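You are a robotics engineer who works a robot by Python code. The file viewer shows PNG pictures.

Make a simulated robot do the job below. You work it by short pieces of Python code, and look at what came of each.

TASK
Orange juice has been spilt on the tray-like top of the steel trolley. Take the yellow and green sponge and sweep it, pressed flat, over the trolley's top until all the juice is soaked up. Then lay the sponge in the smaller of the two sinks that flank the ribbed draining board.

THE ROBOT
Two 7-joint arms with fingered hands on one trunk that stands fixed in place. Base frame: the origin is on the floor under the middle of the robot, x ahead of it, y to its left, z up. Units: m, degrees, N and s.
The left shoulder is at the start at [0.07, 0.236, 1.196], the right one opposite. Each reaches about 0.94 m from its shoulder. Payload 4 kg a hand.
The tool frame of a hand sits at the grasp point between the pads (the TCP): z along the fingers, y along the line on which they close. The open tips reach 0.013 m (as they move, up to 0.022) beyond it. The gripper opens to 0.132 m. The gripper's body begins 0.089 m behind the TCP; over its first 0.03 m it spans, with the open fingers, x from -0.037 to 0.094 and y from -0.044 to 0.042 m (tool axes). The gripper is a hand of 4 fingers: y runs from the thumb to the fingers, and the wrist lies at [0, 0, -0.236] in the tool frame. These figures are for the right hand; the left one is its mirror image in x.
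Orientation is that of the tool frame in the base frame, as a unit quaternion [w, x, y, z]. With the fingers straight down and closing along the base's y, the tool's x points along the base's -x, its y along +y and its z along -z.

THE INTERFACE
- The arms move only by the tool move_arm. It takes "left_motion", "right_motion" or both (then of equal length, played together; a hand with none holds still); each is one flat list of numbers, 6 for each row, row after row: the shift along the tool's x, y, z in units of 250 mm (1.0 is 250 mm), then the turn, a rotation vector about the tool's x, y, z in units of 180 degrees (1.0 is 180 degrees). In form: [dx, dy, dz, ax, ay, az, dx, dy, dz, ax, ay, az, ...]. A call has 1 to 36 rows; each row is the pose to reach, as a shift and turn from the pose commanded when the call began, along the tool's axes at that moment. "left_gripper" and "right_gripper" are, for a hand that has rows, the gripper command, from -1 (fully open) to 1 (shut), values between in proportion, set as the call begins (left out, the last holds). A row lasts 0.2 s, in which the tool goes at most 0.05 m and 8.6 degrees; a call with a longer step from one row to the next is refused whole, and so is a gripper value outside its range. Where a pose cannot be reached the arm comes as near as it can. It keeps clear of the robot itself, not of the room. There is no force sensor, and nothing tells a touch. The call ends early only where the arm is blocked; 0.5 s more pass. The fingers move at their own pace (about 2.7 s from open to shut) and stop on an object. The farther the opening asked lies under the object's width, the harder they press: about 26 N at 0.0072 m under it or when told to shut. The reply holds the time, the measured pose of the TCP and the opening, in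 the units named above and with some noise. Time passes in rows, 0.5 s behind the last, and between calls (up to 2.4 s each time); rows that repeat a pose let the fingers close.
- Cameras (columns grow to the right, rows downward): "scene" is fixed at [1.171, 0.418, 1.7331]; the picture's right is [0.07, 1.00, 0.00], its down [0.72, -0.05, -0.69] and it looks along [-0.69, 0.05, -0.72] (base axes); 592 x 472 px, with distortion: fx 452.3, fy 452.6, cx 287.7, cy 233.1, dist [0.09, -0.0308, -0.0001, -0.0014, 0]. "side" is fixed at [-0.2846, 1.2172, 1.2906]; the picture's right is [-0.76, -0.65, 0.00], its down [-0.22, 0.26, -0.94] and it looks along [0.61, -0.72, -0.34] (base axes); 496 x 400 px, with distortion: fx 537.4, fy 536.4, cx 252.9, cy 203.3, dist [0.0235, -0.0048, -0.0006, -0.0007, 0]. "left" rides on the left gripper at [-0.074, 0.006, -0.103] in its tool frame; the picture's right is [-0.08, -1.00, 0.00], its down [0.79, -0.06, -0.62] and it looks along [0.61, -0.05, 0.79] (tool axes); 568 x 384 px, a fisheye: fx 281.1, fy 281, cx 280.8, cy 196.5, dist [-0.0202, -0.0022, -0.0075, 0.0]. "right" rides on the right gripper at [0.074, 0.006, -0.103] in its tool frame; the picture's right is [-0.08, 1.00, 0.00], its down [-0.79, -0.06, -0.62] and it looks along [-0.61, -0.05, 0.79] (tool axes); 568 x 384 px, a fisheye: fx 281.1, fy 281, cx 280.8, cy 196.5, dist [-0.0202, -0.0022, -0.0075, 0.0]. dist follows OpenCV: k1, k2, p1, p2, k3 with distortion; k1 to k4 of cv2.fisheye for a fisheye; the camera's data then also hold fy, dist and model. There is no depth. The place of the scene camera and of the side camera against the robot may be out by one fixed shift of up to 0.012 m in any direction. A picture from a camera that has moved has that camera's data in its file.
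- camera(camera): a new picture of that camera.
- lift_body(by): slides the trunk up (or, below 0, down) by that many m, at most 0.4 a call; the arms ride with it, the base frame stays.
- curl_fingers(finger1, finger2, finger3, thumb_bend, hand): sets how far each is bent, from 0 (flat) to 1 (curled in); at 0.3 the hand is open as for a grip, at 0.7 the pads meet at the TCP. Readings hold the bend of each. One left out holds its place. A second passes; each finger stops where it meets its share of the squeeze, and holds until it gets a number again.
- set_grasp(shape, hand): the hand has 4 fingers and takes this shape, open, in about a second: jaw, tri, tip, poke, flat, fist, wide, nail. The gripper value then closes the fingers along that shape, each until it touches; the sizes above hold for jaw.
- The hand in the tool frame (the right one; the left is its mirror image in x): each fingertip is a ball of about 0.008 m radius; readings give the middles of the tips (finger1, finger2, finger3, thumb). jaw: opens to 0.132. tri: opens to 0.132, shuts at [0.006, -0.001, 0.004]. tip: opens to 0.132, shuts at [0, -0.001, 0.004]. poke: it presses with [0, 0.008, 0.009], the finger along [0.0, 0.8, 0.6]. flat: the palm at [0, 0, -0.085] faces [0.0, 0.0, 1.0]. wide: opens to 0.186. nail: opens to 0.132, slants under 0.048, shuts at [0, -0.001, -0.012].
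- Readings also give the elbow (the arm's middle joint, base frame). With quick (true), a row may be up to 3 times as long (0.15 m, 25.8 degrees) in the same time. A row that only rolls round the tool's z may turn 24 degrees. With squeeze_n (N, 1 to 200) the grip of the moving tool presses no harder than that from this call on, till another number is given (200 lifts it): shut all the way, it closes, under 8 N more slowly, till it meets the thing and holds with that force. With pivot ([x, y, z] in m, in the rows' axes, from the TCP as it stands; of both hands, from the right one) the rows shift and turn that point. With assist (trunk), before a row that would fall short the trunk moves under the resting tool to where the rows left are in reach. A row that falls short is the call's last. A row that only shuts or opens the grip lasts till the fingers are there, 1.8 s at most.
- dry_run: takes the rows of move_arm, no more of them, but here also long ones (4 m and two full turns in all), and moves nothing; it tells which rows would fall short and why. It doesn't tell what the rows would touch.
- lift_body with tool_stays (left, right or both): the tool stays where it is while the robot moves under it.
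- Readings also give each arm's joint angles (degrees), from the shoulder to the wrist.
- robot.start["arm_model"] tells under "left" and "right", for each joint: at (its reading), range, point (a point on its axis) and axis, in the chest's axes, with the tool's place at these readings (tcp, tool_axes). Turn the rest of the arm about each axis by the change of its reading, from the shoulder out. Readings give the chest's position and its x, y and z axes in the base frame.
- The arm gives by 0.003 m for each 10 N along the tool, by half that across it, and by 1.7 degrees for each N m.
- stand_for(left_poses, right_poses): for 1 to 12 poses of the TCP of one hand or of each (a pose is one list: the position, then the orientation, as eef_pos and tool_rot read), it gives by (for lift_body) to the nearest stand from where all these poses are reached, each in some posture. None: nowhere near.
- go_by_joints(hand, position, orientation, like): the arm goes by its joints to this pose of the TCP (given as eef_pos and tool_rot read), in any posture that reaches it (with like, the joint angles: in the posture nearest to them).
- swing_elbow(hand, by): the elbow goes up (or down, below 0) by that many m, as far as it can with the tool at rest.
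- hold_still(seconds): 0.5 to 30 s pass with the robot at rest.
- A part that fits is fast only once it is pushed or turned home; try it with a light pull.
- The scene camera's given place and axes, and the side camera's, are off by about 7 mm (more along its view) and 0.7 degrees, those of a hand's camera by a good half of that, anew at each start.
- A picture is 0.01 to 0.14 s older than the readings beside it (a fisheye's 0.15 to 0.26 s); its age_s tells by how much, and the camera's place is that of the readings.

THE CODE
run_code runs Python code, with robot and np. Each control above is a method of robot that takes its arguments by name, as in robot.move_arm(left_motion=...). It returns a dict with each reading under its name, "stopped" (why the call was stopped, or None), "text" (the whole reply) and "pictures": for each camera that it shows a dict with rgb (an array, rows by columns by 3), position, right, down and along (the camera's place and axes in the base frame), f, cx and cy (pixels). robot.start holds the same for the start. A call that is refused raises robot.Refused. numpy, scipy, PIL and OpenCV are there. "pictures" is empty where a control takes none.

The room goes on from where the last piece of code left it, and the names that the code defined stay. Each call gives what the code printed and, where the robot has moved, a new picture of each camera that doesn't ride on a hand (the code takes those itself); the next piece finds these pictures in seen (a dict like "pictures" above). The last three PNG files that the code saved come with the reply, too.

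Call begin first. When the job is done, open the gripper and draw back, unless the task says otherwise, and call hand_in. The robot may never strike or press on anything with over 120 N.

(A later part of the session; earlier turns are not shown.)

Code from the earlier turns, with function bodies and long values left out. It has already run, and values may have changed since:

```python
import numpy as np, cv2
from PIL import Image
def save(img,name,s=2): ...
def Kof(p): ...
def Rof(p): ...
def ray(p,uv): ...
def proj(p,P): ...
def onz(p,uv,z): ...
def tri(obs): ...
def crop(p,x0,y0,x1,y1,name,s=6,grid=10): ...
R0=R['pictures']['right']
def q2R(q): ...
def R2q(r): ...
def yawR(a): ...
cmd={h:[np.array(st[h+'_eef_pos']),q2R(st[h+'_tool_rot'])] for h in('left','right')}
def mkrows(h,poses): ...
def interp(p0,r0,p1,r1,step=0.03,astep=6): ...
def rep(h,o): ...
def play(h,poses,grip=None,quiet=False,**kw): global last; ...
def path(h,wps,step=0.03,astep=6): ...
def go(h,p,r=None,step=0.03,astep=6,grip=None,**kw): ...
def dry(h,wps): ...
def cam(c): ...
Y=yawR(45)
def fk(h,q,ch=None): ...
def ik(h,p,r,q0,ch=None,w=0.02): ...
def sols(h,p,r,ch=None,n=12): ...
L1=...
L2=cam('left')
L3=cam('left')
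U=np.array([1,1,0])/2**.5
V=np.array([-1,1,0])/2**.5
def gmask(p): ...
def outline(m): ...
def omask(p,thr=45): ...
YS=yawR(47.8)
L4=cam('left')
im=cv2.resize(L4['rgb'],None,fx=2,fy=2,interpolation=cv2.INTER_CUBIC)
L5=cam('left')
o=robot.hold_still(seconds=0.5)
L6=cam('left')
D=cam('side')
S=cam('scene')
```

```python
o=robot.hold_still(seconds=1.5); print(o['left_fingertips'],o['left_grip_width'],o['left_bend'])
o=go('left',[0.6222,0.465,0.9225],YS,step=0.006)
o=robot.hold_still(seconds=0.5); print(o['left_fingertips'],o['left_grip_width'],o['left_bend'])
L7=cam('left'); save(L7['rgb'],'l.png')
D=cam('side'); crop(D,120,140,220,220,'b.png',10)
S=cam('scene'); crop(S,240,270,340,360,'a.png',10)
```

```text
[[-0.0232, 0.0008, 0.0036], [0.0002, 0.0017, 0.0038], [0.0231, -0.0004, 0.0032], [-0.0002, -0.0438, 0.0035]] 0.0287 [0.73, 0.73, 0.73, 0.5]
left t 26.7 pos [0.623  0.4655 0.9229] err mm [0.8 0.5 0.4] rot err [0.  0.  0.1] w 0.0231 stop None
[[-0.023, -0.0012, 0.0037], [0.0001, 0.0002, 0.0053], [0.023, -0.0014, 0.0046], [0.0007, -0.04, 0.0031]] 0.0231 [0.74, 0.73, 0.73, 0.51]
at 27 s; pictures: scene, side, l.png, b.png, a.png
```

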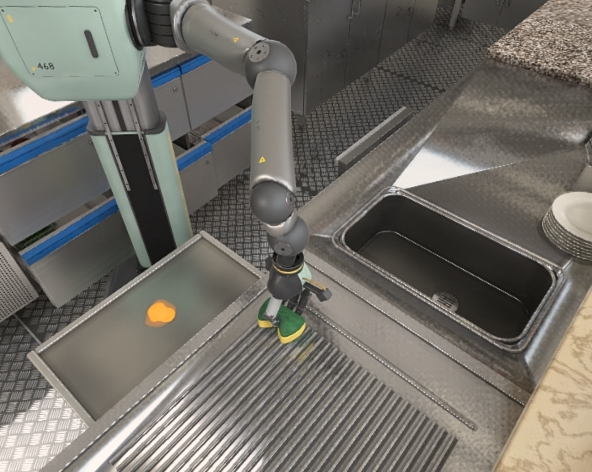

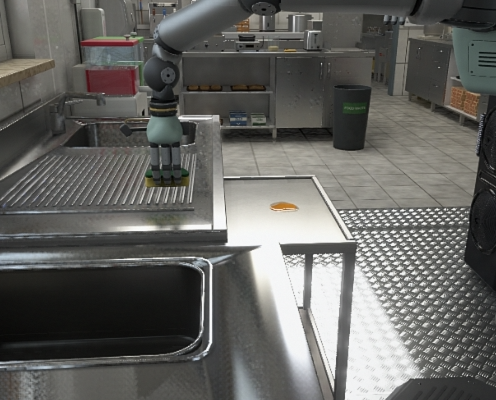

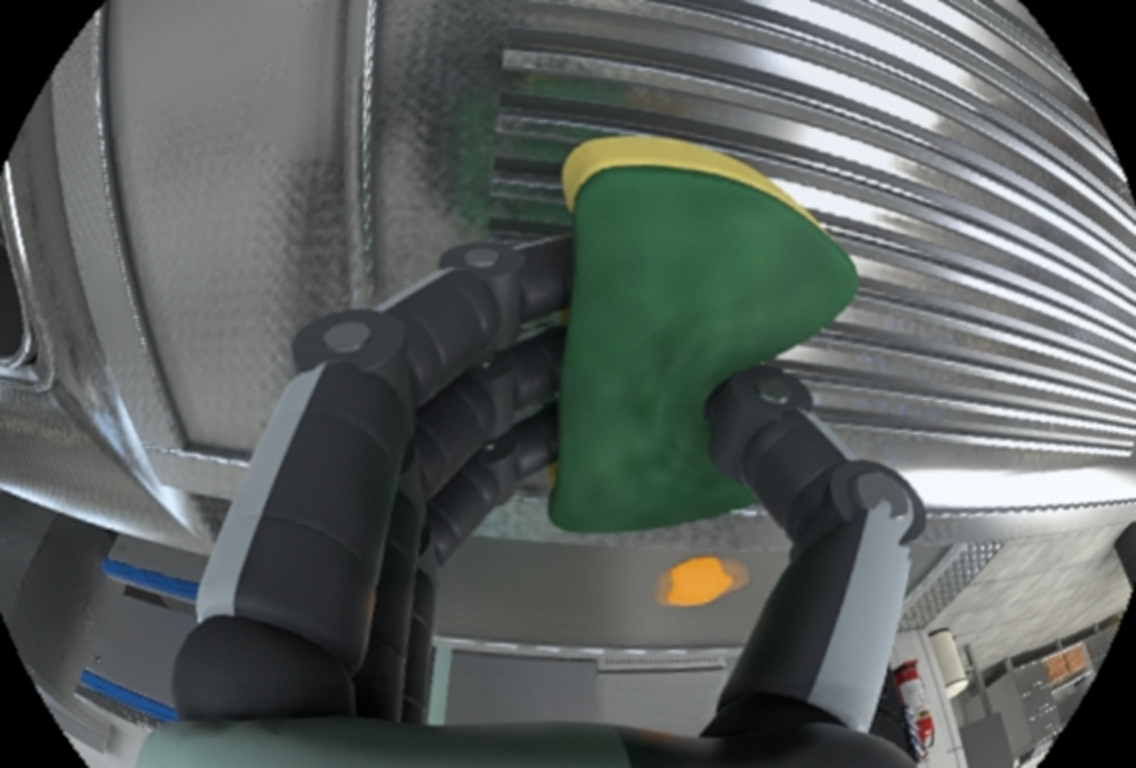

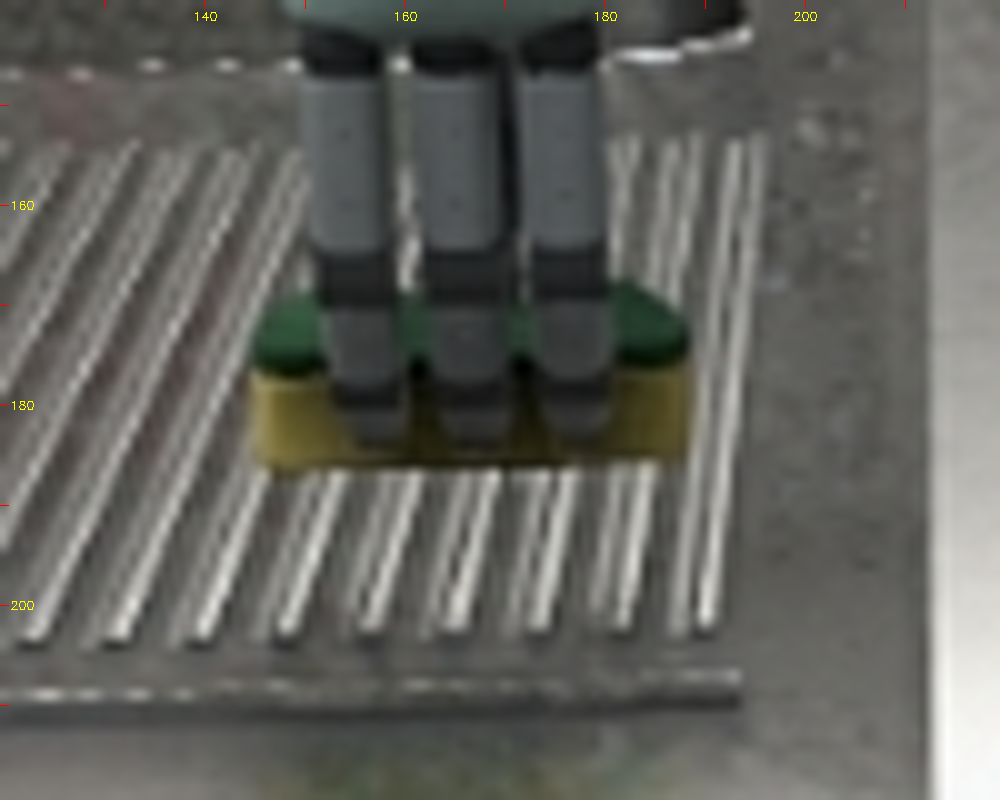

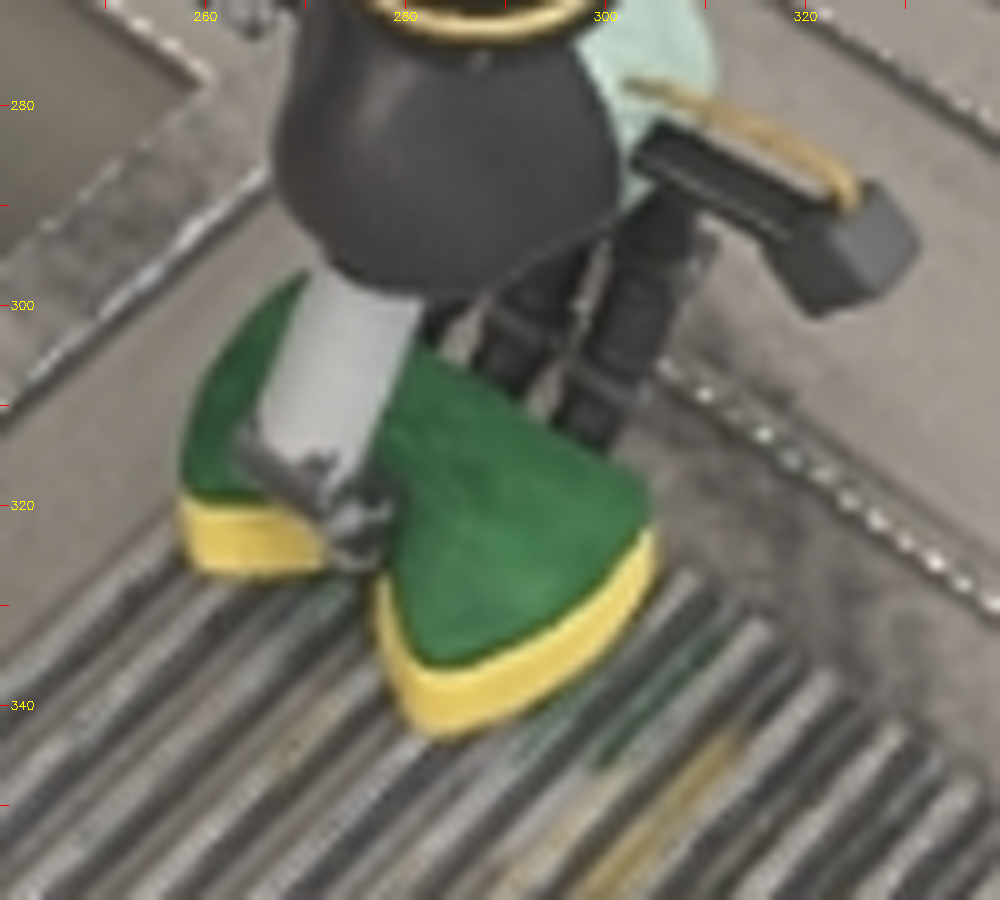

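```python
def gv(w): return 1-2*w/0.132
o=go('left',[0.6222,0.465,0.8925],YS,step=0.006)
o=play('left',[tuple(cmd['left'])]*6,grip=gv(0.047),squeeze_n=18)
for k in range(3):
    o=robot.hold_still(seconds=1.0); print(o['left_fingertips'],o['left_grip_width'],o['left_bend'])
L7=cam('left'); save(L7['rgb'],'l.png')
D=cam('side'); crop(D,120,140,220,220,'b.png',10)
S=cam('scene'); crop(S,240,270,340,360,'a.png',10)
```

```text
left t 28.7 pos [0.623  0.4643 0.8915] err mm [ 0.8 -0.7 -1. ] rot err [-0.05  0.1  -0.  ] w 0.0231 stop None
left t 31.3 pos [0.623  0.4645 0.8913] err mm [ 0.8 -0.5 -1.2] rot err [-0.05  0.1  -0.  ] w 0.0438 stop None
[[-0.0227, 0.0286, 0.0049], [0.0, 0.0291, 0.0066], [0.0228, 0.0267, 0.0052], [0.0002, -0.036, 0.004]] 0.045 [0.58, 0.57, 0.59, 0.54]
[[-0.0227, 0.0286, 0.0049], [0.0, 0.0291, 0.0066], [0.0228, 0.0267, 0.0052], [0.0002, -0.036, 0.004]] 0.045 [0.58, 0.57, 0.59, 0.54]
[[-0.0227, 0.0286, 0.0049], [0.0, 0.0291, 0.0066], [0.0228, 0.0267, 0.0052], [0.0002, -0.036, 0.004]] 0.045 [0.58, 0.57, 0.59, 0.54]
at 34 s; pictures: scene, side, l.png, b.png, a.png
```

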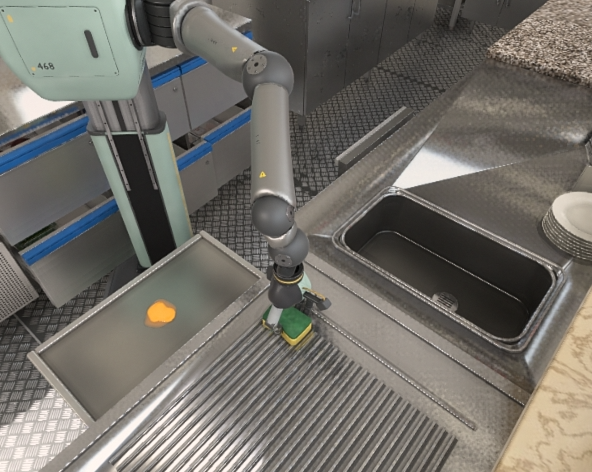

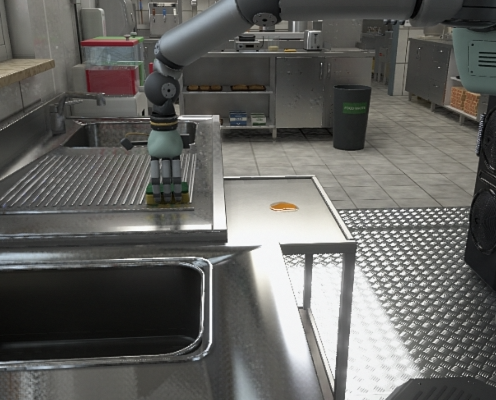

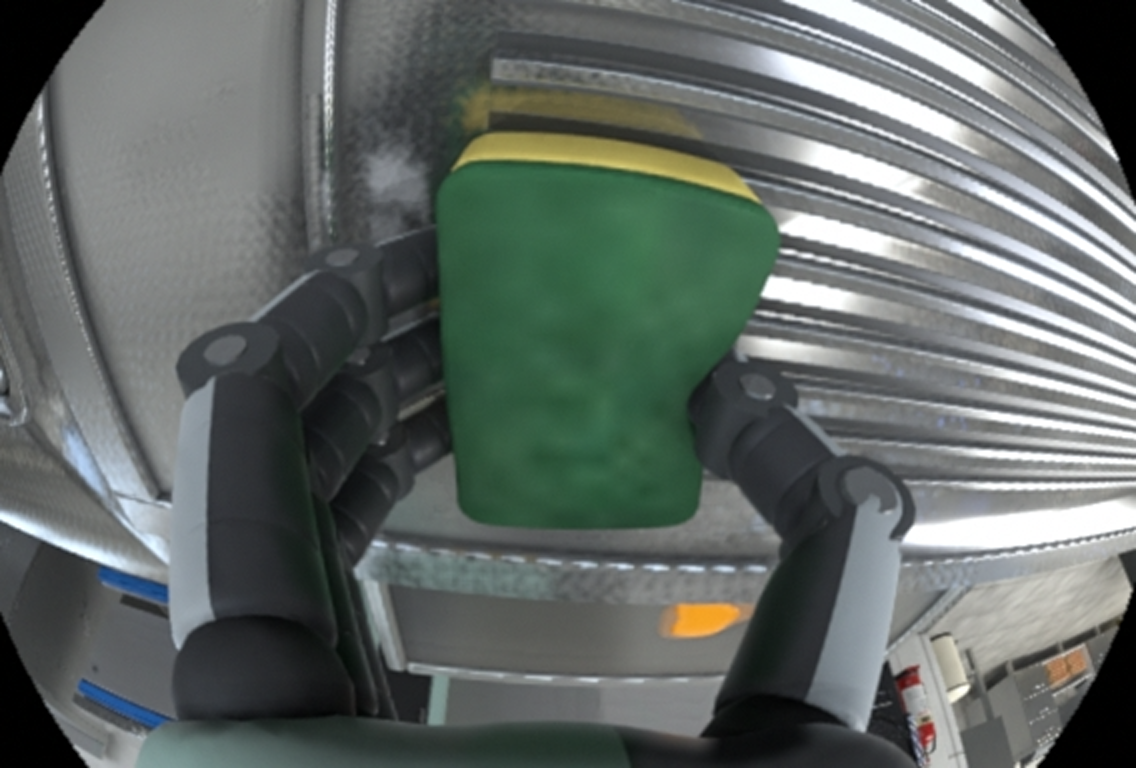

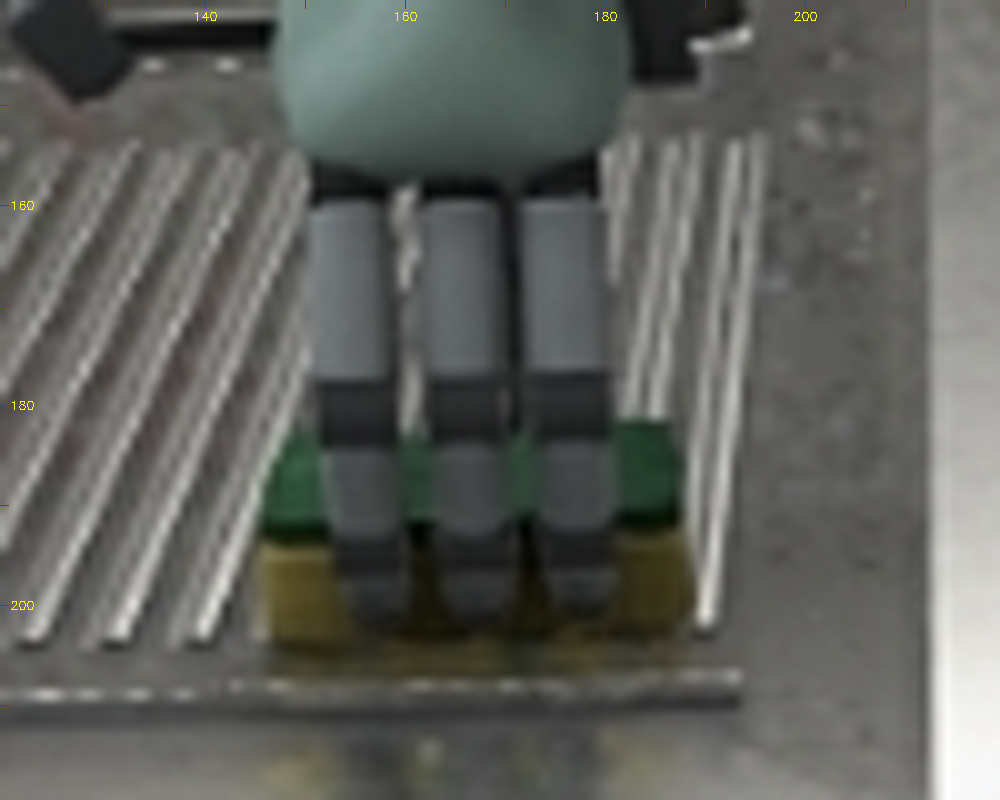

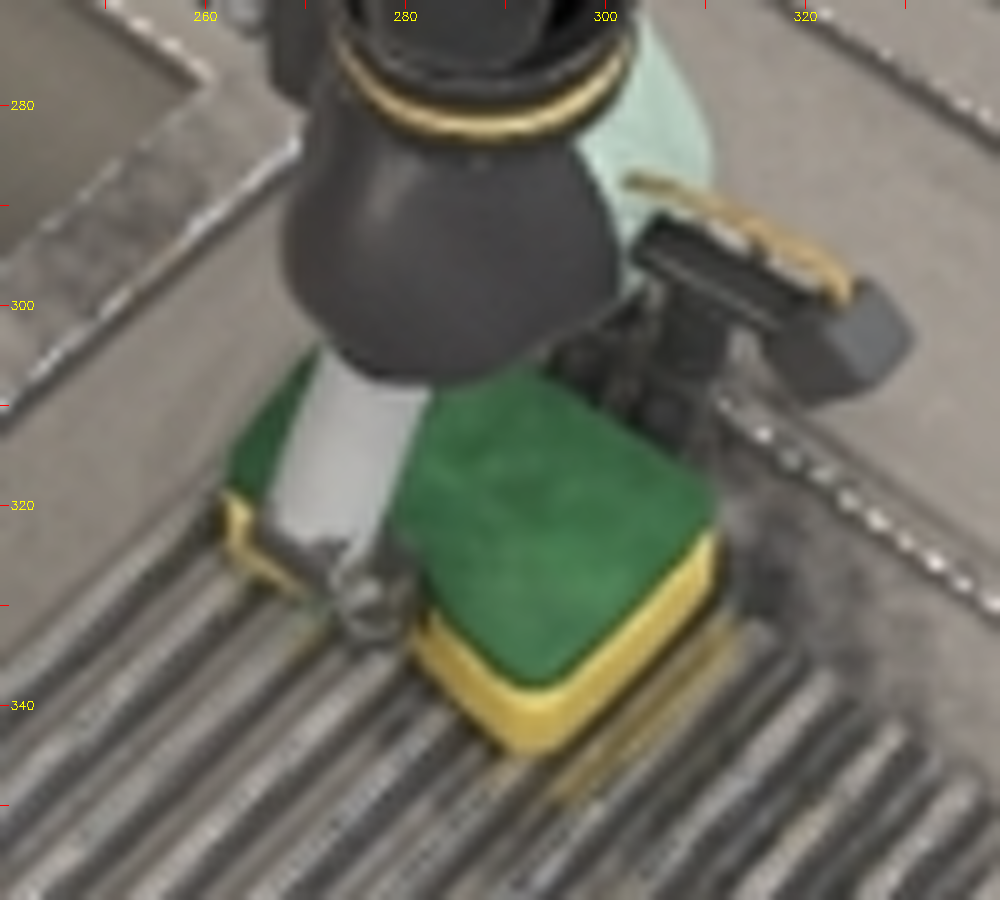

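```python
def uv2(u,v,z): return U*u+V*v+np.array([0,0,z])
def topview(p,z,u0=0.32,u1=0.68,v0=-0.56,v1=0.04,res=0.0005,grid=True):
    us=np.arange(u1,u0,-res); vs=np.arange(v1,v0,-res)
    uu,vv=np.meshgrid(us,vs,indexing='ij')
    P=uu[...,None]*U+vv[...,None]*V+[0,0,z]
    px=proj(p,P.reshape(-1,3)).reshape(len(us),len(vs),2).astype(np.float32)
    im=cv2.remap(p['rgb'],px[...,0],px[...,1],cv2.INTER_CUBIC)
    if grid:
        for u in np.arange(np.ceil(u0/0.05)*0.05,u1,0.05):
            y=int((u1-u)/res); cv2.line(im,(0,y),(12,y),(255,0,0),1); cv2.putText(im,'%.2f'%u,(14,y+4),0,0.45,(255,255,0),1)
        for v in np.arange(np.ceil(v0/0.05)*0.05,v1,0.05):
            x=int((v1-v)/res); cv2.line(im,(x,0),(x,12),(255,0,0),1); cv2.putText(im,'%.2f'%v,(x-20,26),0,0.45,(255,255,0),1)
    return im
o=go('left',[0.6222,0.465,0.97],YS,step=0.01)
print(o['left_fingertips'],o['left_grip_width'])
o=robot.hold_still(seconds=0.5)
L8=cam('left'); save(L8['rgb'],'l.png')
Image.fromarray(topview(L1,0.788)).save('a.png'); Image.fromarray(topview(R0,0.788)).save('b.png')
dry('left',[(uv2(0.48,-0.15,0.97),Y),(uv2(0.48,-0.15,0.81),Y),(uv2(0.48,-0.38,0.81),Y),(uv2(0.44,-0.38,0.81),Y),(uv2(0.44,-0.12,0.81),Y),(uv2(0.53,-0.12,0.81),Y),(uv2(0.53,-0.38,0.81),Y)]);
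```

```text
left t 36.2 pos [0.6225 0.4659 0.9696] err mm [ 0.3  0.9 -0.4] rot err [-0.05  0.1  -0.  ] w 0.0449 stop None
[[-0.0227, 0.0286, 0.0049], [0.0, 0.0291, 0.0066], [0.0228, 0.0267, 0.0052], [0.0002, -0.036, 0.004]] 0.0449
every row is in reach
left fingertips at the last pose, as now bent (base frame): [[0.64, 0.142, 0.805], [0.623, 0.127, 0.804], [0.608, 0.109, 0.804], [0.669, 0.081, 0.806]]
at 37 s; pictures: scene, side, l.png, a.png, b.png
```

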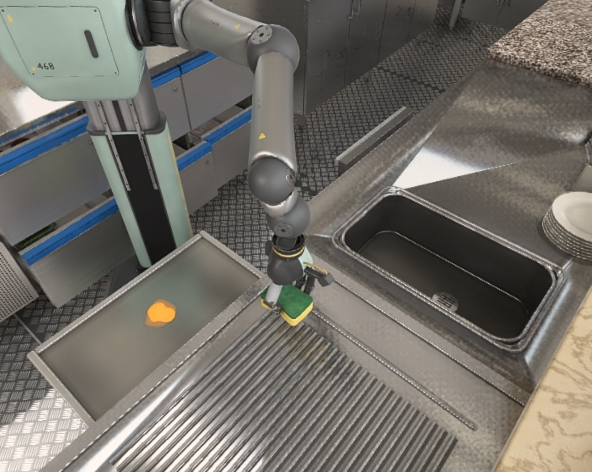

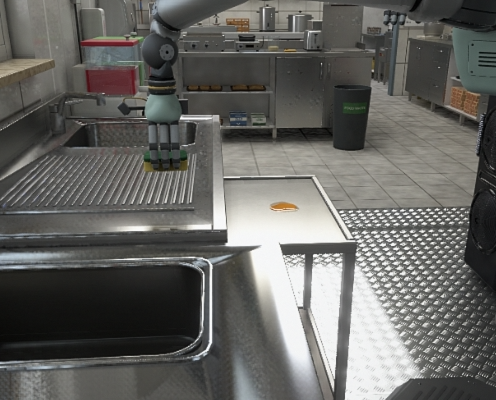

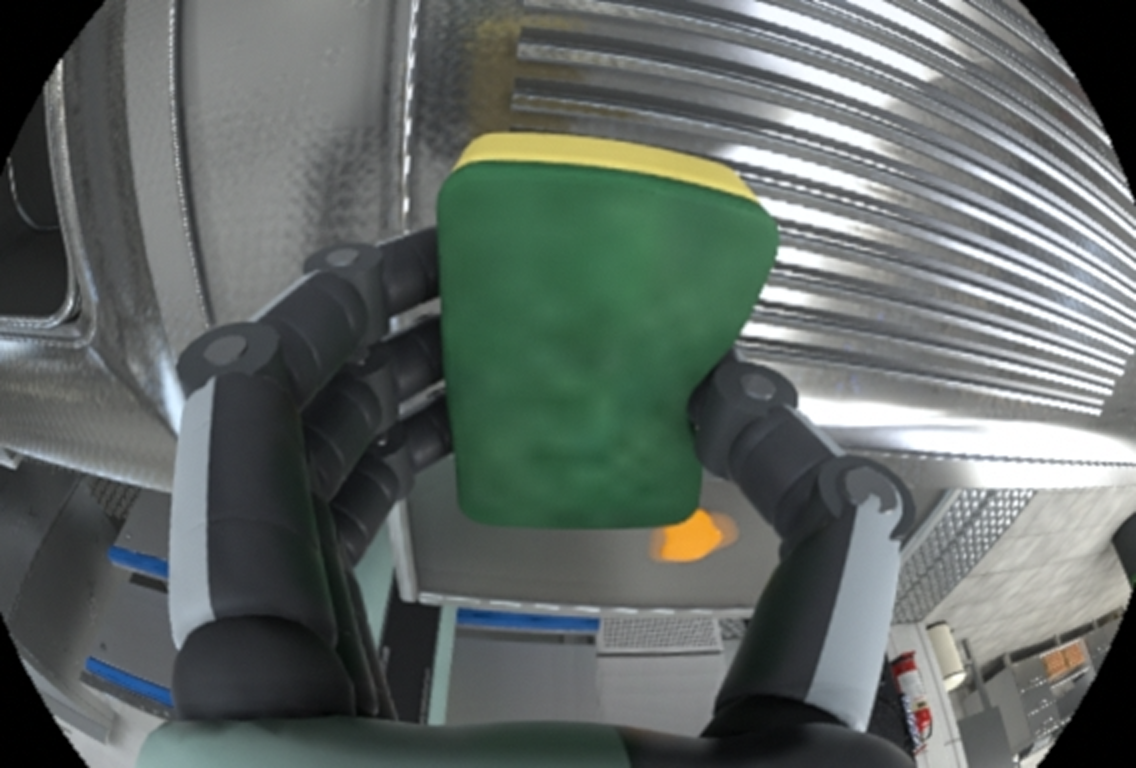

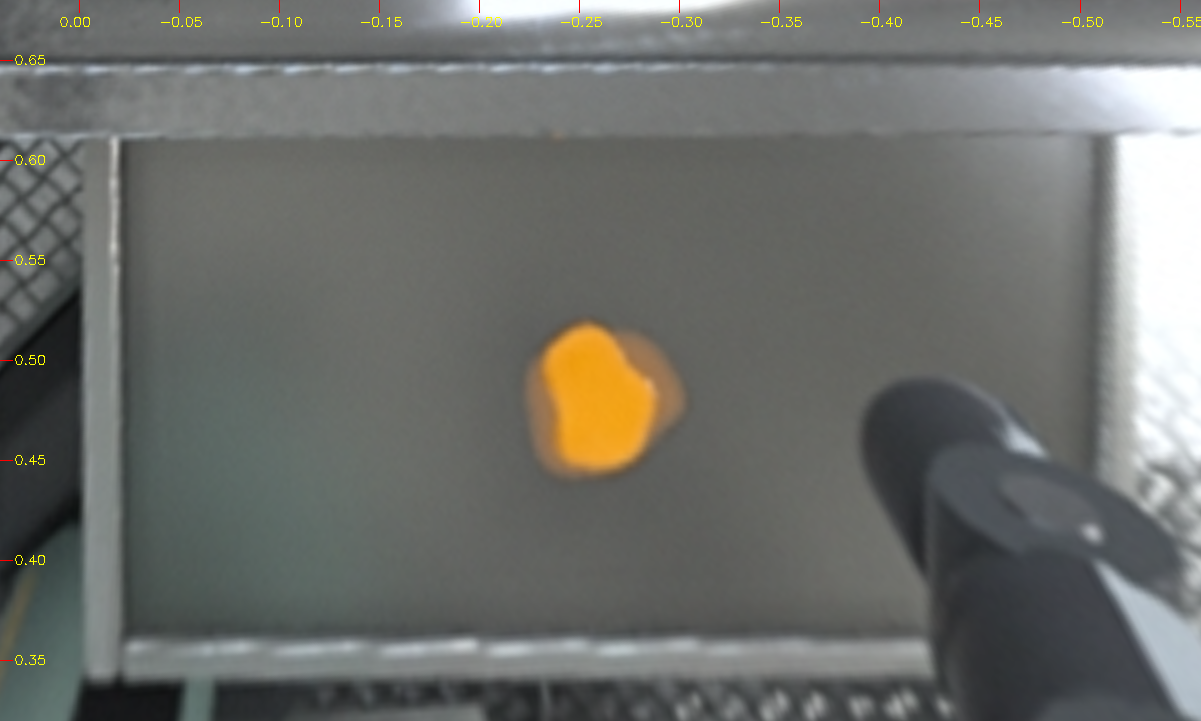

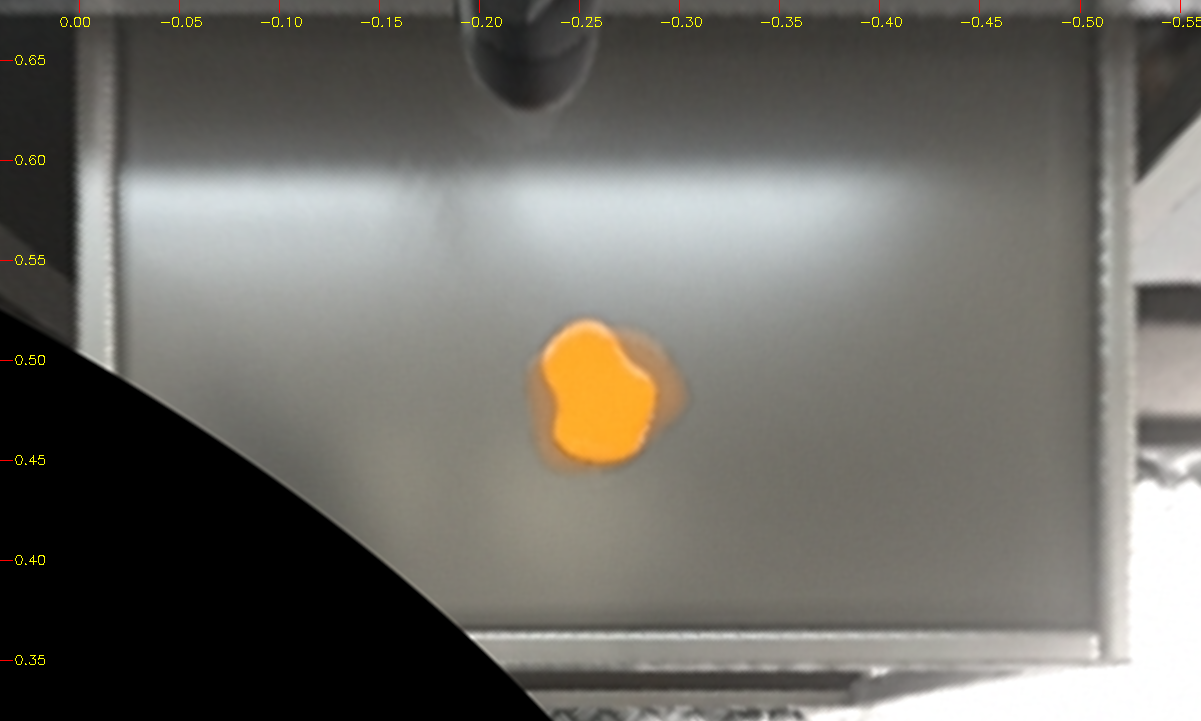

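```python
o=go('left',uv2(0.48,-0.15,0.97),Y,step=0.025)
o=go('left',uv2(0.48,-0.15,0.83),Y,step=0.015)
o=robot.hold_still(seconds=0.5); print(o['left_joint angles'],o['chest position'],o['left_fingertips'])
L9=cam('left'); save(L9['rgb'],'l.png')
D=cam('side'); crop(D,230,150,360,250,'b.png',8)
m=omask(L9,120); m[:, :380]=0
print(tri([(L1,(224,217.5)),(L2,(219.5,272))]))
```

```text
left t 39.6 pos [0.4443 0.2324 0.9671] err mm [-1.2 -0.9 -2.9] rot err [ 0.06  0.15 -0.08] w 0.0449 stop None
left t 42.4 pos [0.4453 0.2324 0.8305] err mm [-0.2 -0.9  0.5] rot err [ 0.06  0.15 -0.08] w 0.0449 stop None
[88.5, 42.4, -122.2, 107.9, -58.4, -10.8, -72.3] [0.0043, 0.0004, 1.318] [[-0.0227, 0.0286, 0.0049], [0.0, 0.0291, 0.0066], [0.0228, 0.0267, 0.0052], [0.0002, -0.036, 0.004]]
(array([0.2472, 0.2246, 0.7842]), [array([-0.1,  0. ]), array([ 0.1, -0. ])])
at 43 s; pictures: scene, side, l.png, b.png
```

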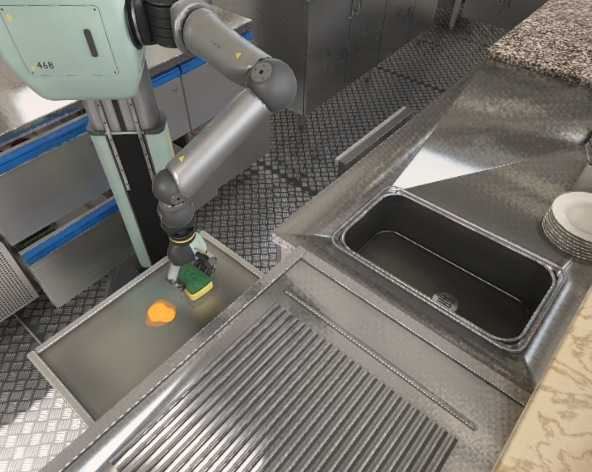

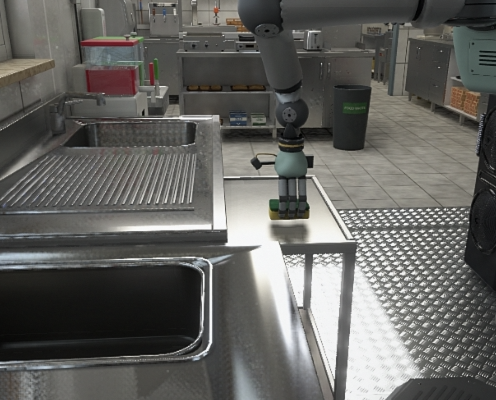

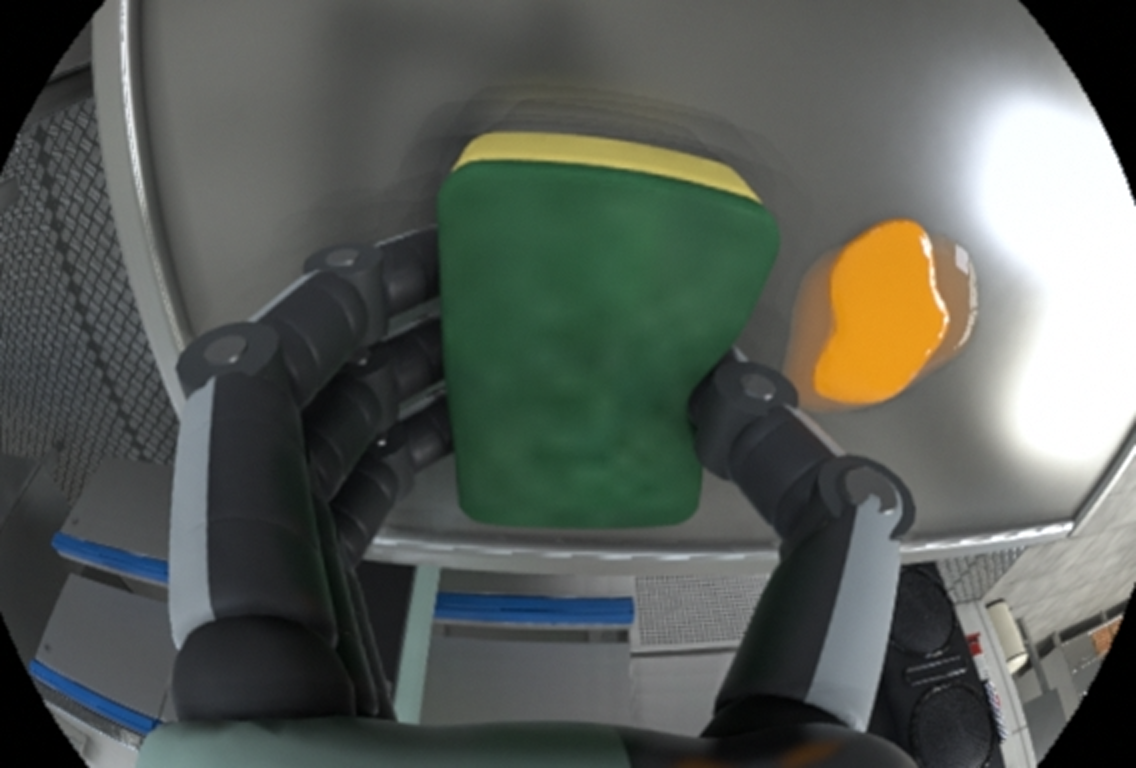

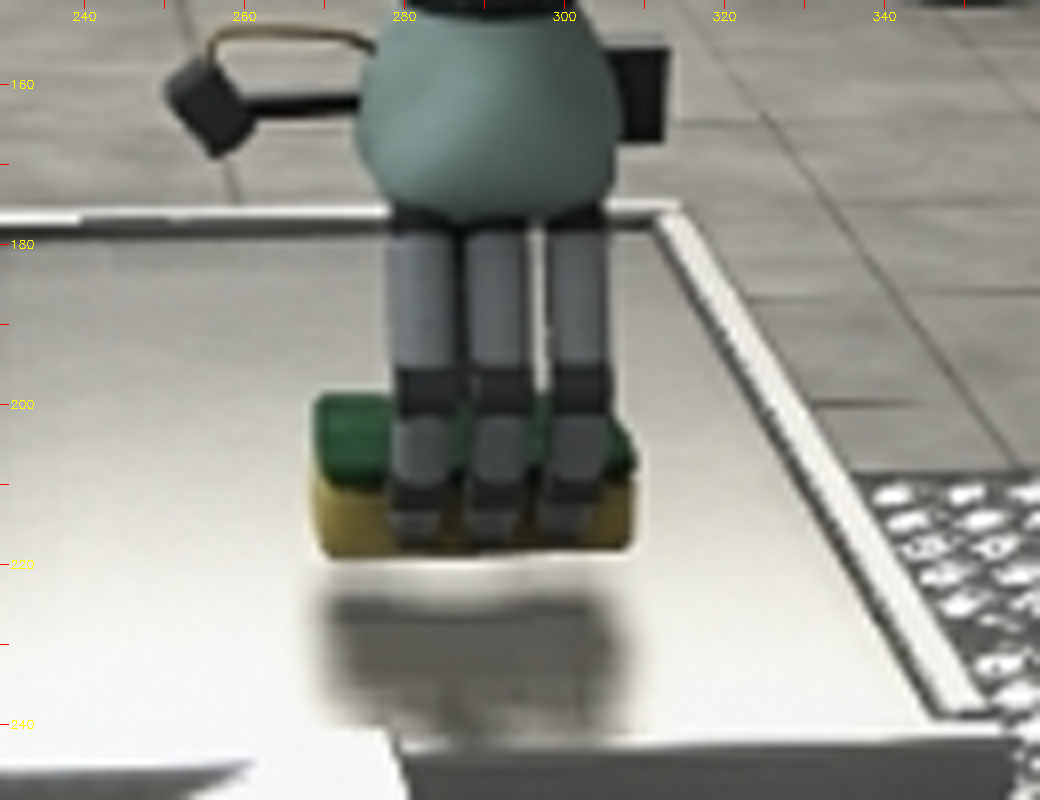

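```python
def spstat(p):
    m=gmask(p); ys,xs=np.nonzero(m)
    im=p['rgb'].astype(float)
    ye=((im[...,0]-im[...,2]>50)&(abs(im[...,0]-im[...,1])<35))[40:110,200:400]
    return dict(area=len(xs),cx=round(xs.mean(),2),cy=round(ys.mean(),2),top=round(np.mean([np.nonzero(m[:,x])[0].min() for x in range(250,330)]),2),bot=round(np.mean([np.nonzero(m[:,x])[0].max() for x in range(250,330)]),2),yel=int(ye.sum()))
for z in (0.784,0.787,0.79):
    for nm,p in (('L1',L1),('R0',R0),('L9',L9)):
        m=omask(p,130); n,lab,s,c=cv2.connectedComponentsWithStats(m); k=1+np.argmax(s[1:,4])
        P=onz(p,outline((lab==k).astype(np.uint8)),z); uu=P@U; vv=P@V
        print(z,nm,np.array([uu.min(),uu.max(),vv.min(),vv.max()]))
print(spstat(L9))
tiles=[]
for z in (0.820,0.816,0.814,0.812,0.810,0.808):
    o=go('left',uv2(0.48,-0.15,z),Y,step=0.003,quiet=True)
    zs=[]
    for k in range(2):
        o=robot.hold_still(seconds=0.5); zs.append(o['left_eef_pos'][2])
    p=cam('left'); print(z,((np.array(zs)-z)*1000).round(1),spstat(p),o['left_fingertips'][1],o['left_fingertips'][3],o['left_grip_width'])
    tiles.append(cv2.resize(cam('side')['rgb'][190:245,260:320],None,fx=7,fy=7,interpolation=cv2.INTER_CUBIC))
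Image.fromarray(np.vstack([np.hstack(tiles[:3]),np.hstack(tiles[3:])])).save('b.png'); save(p['rgb'],'l.png')
```

```text
0.784 L1 [ 0.4437  0.5145 -0.2889 -0.2322]
0.784 R0 [ 0.4499  0.5187 -0.2883 -0.2308]
0.784 L9 [ 0.4412  0.5149 -0.2946 -0.2357]
0.787 L1 [ 0.4457  0.5161 -0.2877 -0.2314]
0.787 R0 [ 0.449   0.5173 -0.2882 -0.2311]
0.787 L9 [ 0.4435  0.5157 -0.2917 -0.2339]
0.79 L1 [ 0.4478  0.5177 -0.2865 -0.2306]
0.79 R0 [ 0.448   0.516  -0.2882 -0.2314]
0.79 L9 [ 0.4458  0.5165 -0.2887 -0.2321]
{'area': 24440, 'cx': np.float64(293.38), 'cy': np.float64(166.77), 'top': np.float64(83.49), 'bot': np.float64(261.85), 'yel': 1783}
0.82 [1.5 1.5] {'area': 24506, 'cx': np.float64(293.4), 'cy': np.float64(166.85), 'top': np.float64(83.41), 'bot': np.float64(261.9), 'yel': 1771} [0.0, 0.0291, 0.0066] [0.0002, -0.036, 0.004] 0.0449
0.816 [0.8 0.9] {'area': 24018, 'cx': np.float64(293.52), 'cy': np.float64(166.34), 'top': np.float64(83.88), 'bot': np.float64(261.55), 'yel': 1661} [0.0, 0.0291, 0.0066] [0.0002, -0.036, 0.004] 0.0449
0.814 [0.7 0.8] {'area': 24056, 'cx': np.float64(293.47), 'cy': np.float64(166.42), 'top': np.float64(83.88), 'bot': np.float64(261.55), 'yel': 1652} [0.0, 0.0291, 0.0066] [0.0002, -0.036, 0.004] 0.0449
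0.812 [0.1 0.1] {'area': 24710, 'cx': np.float64(292.34), 'cy': np.float64(167.6), 'top': np.float64(84.51), 'bot': np.float64(263.5), 'yel': 1729} [0.0002, 0.0283, 0.0061] [0.0002, -0.036, 0.004] 0.0449
0.81 [1.1 1.1] {'area': 24445, 'cx': np.float64(292.86), 'cy': np.float64(168.33), 'top': np.float64(86.26), 'bot': np.float64(265.79), 'yel': 1797} [0.0002, 0.0283, 0.0061] [0.0002, -0.036, 0.004] 0.0452
0.808 [0.6 0.6] {'area': 23613, 'cx': np.float64(294.14), 'cy': np.float64(167.94), 'top': np.float64(87.78), 'bot': np.float64(267.01), 'yel': 1890} [-0.0001, 0.0277, 0.0052] [0.0002, -0.036, 0.004] 0.0452
at 53 s; pictures: scene, side, b.png, l.png
```

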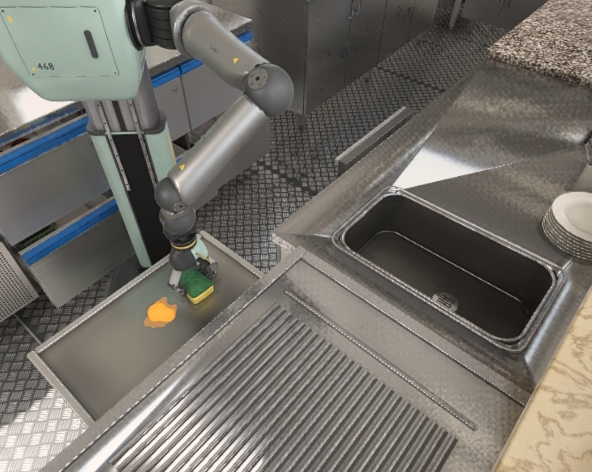

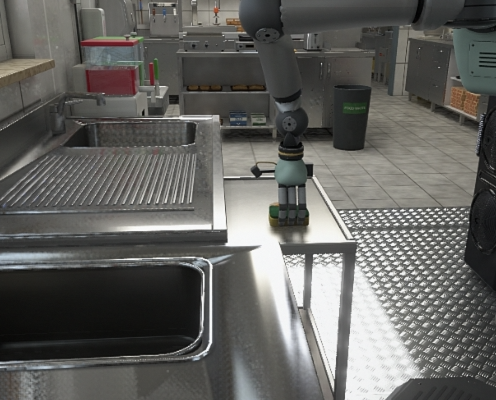

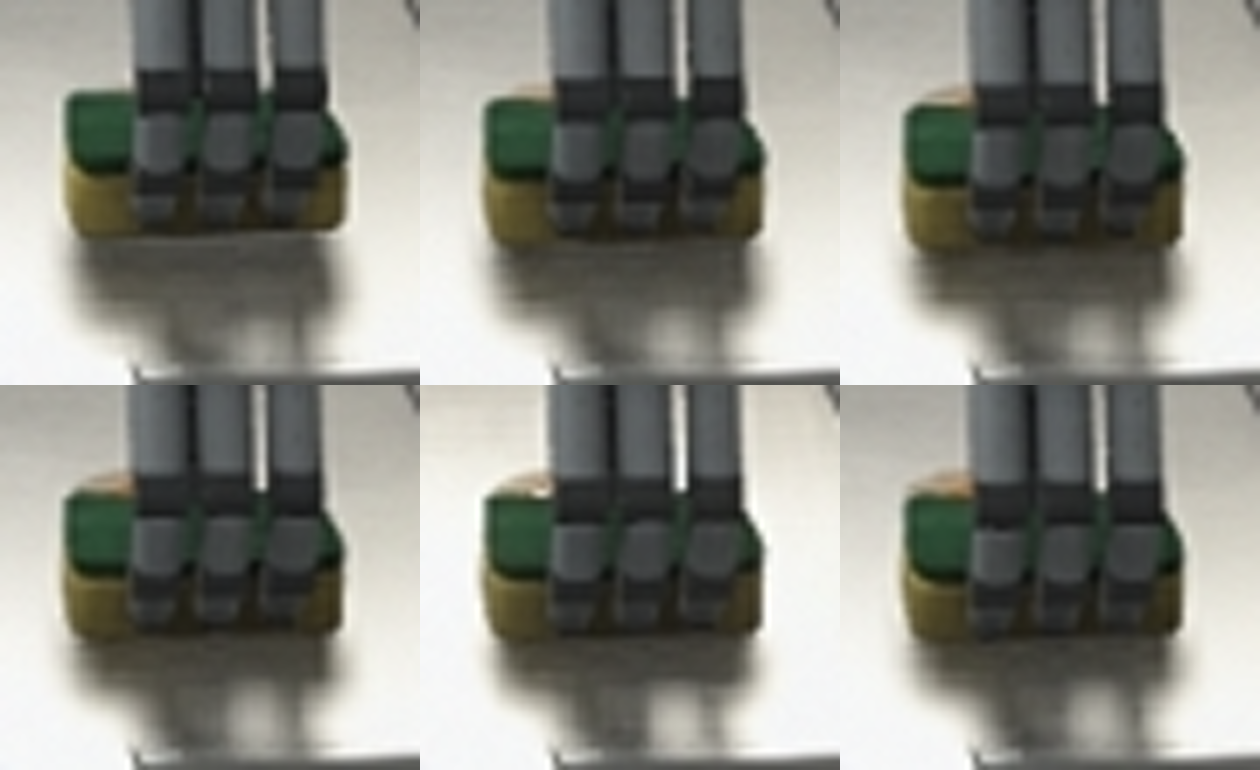

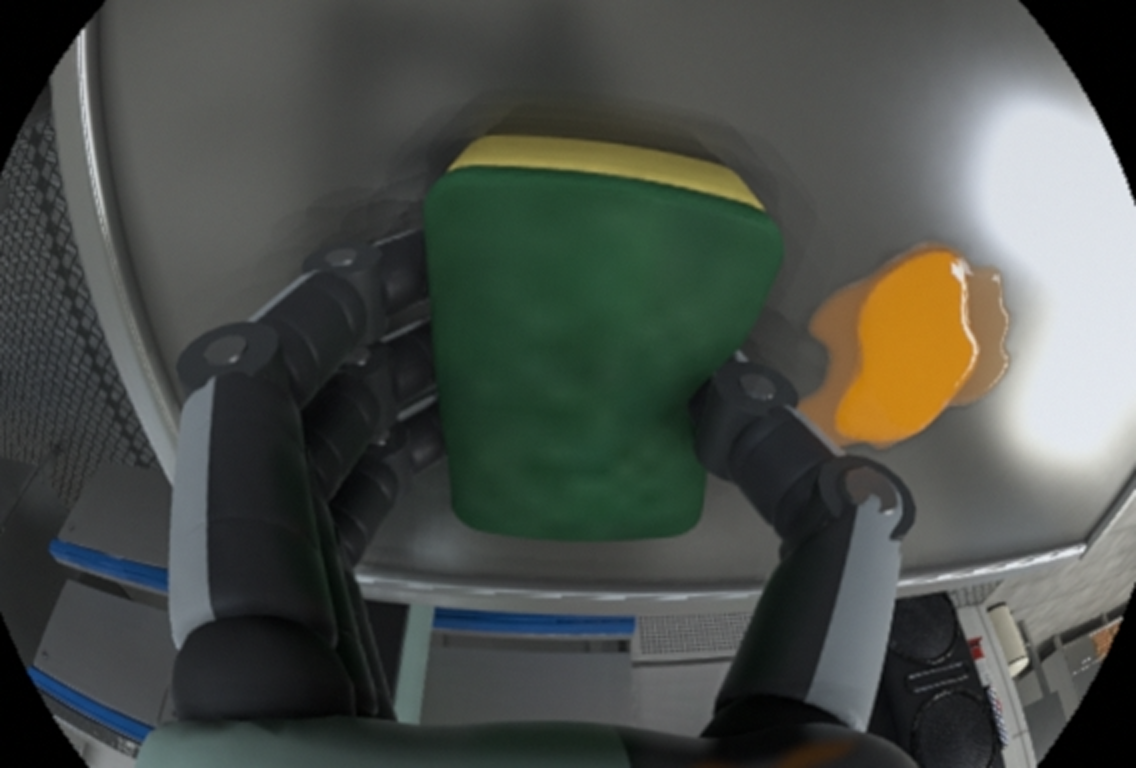

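```python
o=go('left',uv2(0.48,-0.255,0.8085),Y,step=0.005)
p=cam('left'); save(p['rgb'],'l0.png'); print(spstat(p))
o=go('left',uv2(0.48,-0.37,0.8085),Y,step=0.005)
o=robot.hold_still(seconds=0.5)
p=cam('left'); save(p['rgb'],'l.png'); print(spstat(p),o['left_fingertips'],o['left_grip_width'])
D=cam('side'); crop(D,230,150,360,250,'b.png',8)
```

```text
left t 58.0 pos [0.5192 0.1594 0.8088] err mm [-0.5  0.3  0.3] rot err [ 0.02  0.26 -0.08] w 0.0451 stop None
{'area': 25402, 'cx': np.float64(291.54), 'cy': np.float64(170.57), 'top': np.float64(87.29), 'bot': np.float64(267.66), 'yel': 2044}
left t 63.0 pos [0.6028 0.0784 0.8097] err mm [1.8 0.6 1.2] rot err [ 0.02  0.26 -0.08] w 0.0451 stop None
{'area': 25586, 'cx': np.float64(289.84), 'cy': np.float64(170.08), 'top': np.float64(86.68), 'bot': np.float64(267.1), 'yel': 2048} [[-0.0226, 0.0291, 0.0058], [-0.0003, 0.0287, 0.0058], [0.0228, 0.0274, 0.0057], [0.0002, -0.036, 0.004]] 0.0451
at 64 s; pictures: scene, side, l0.png, l.png, b.png
```

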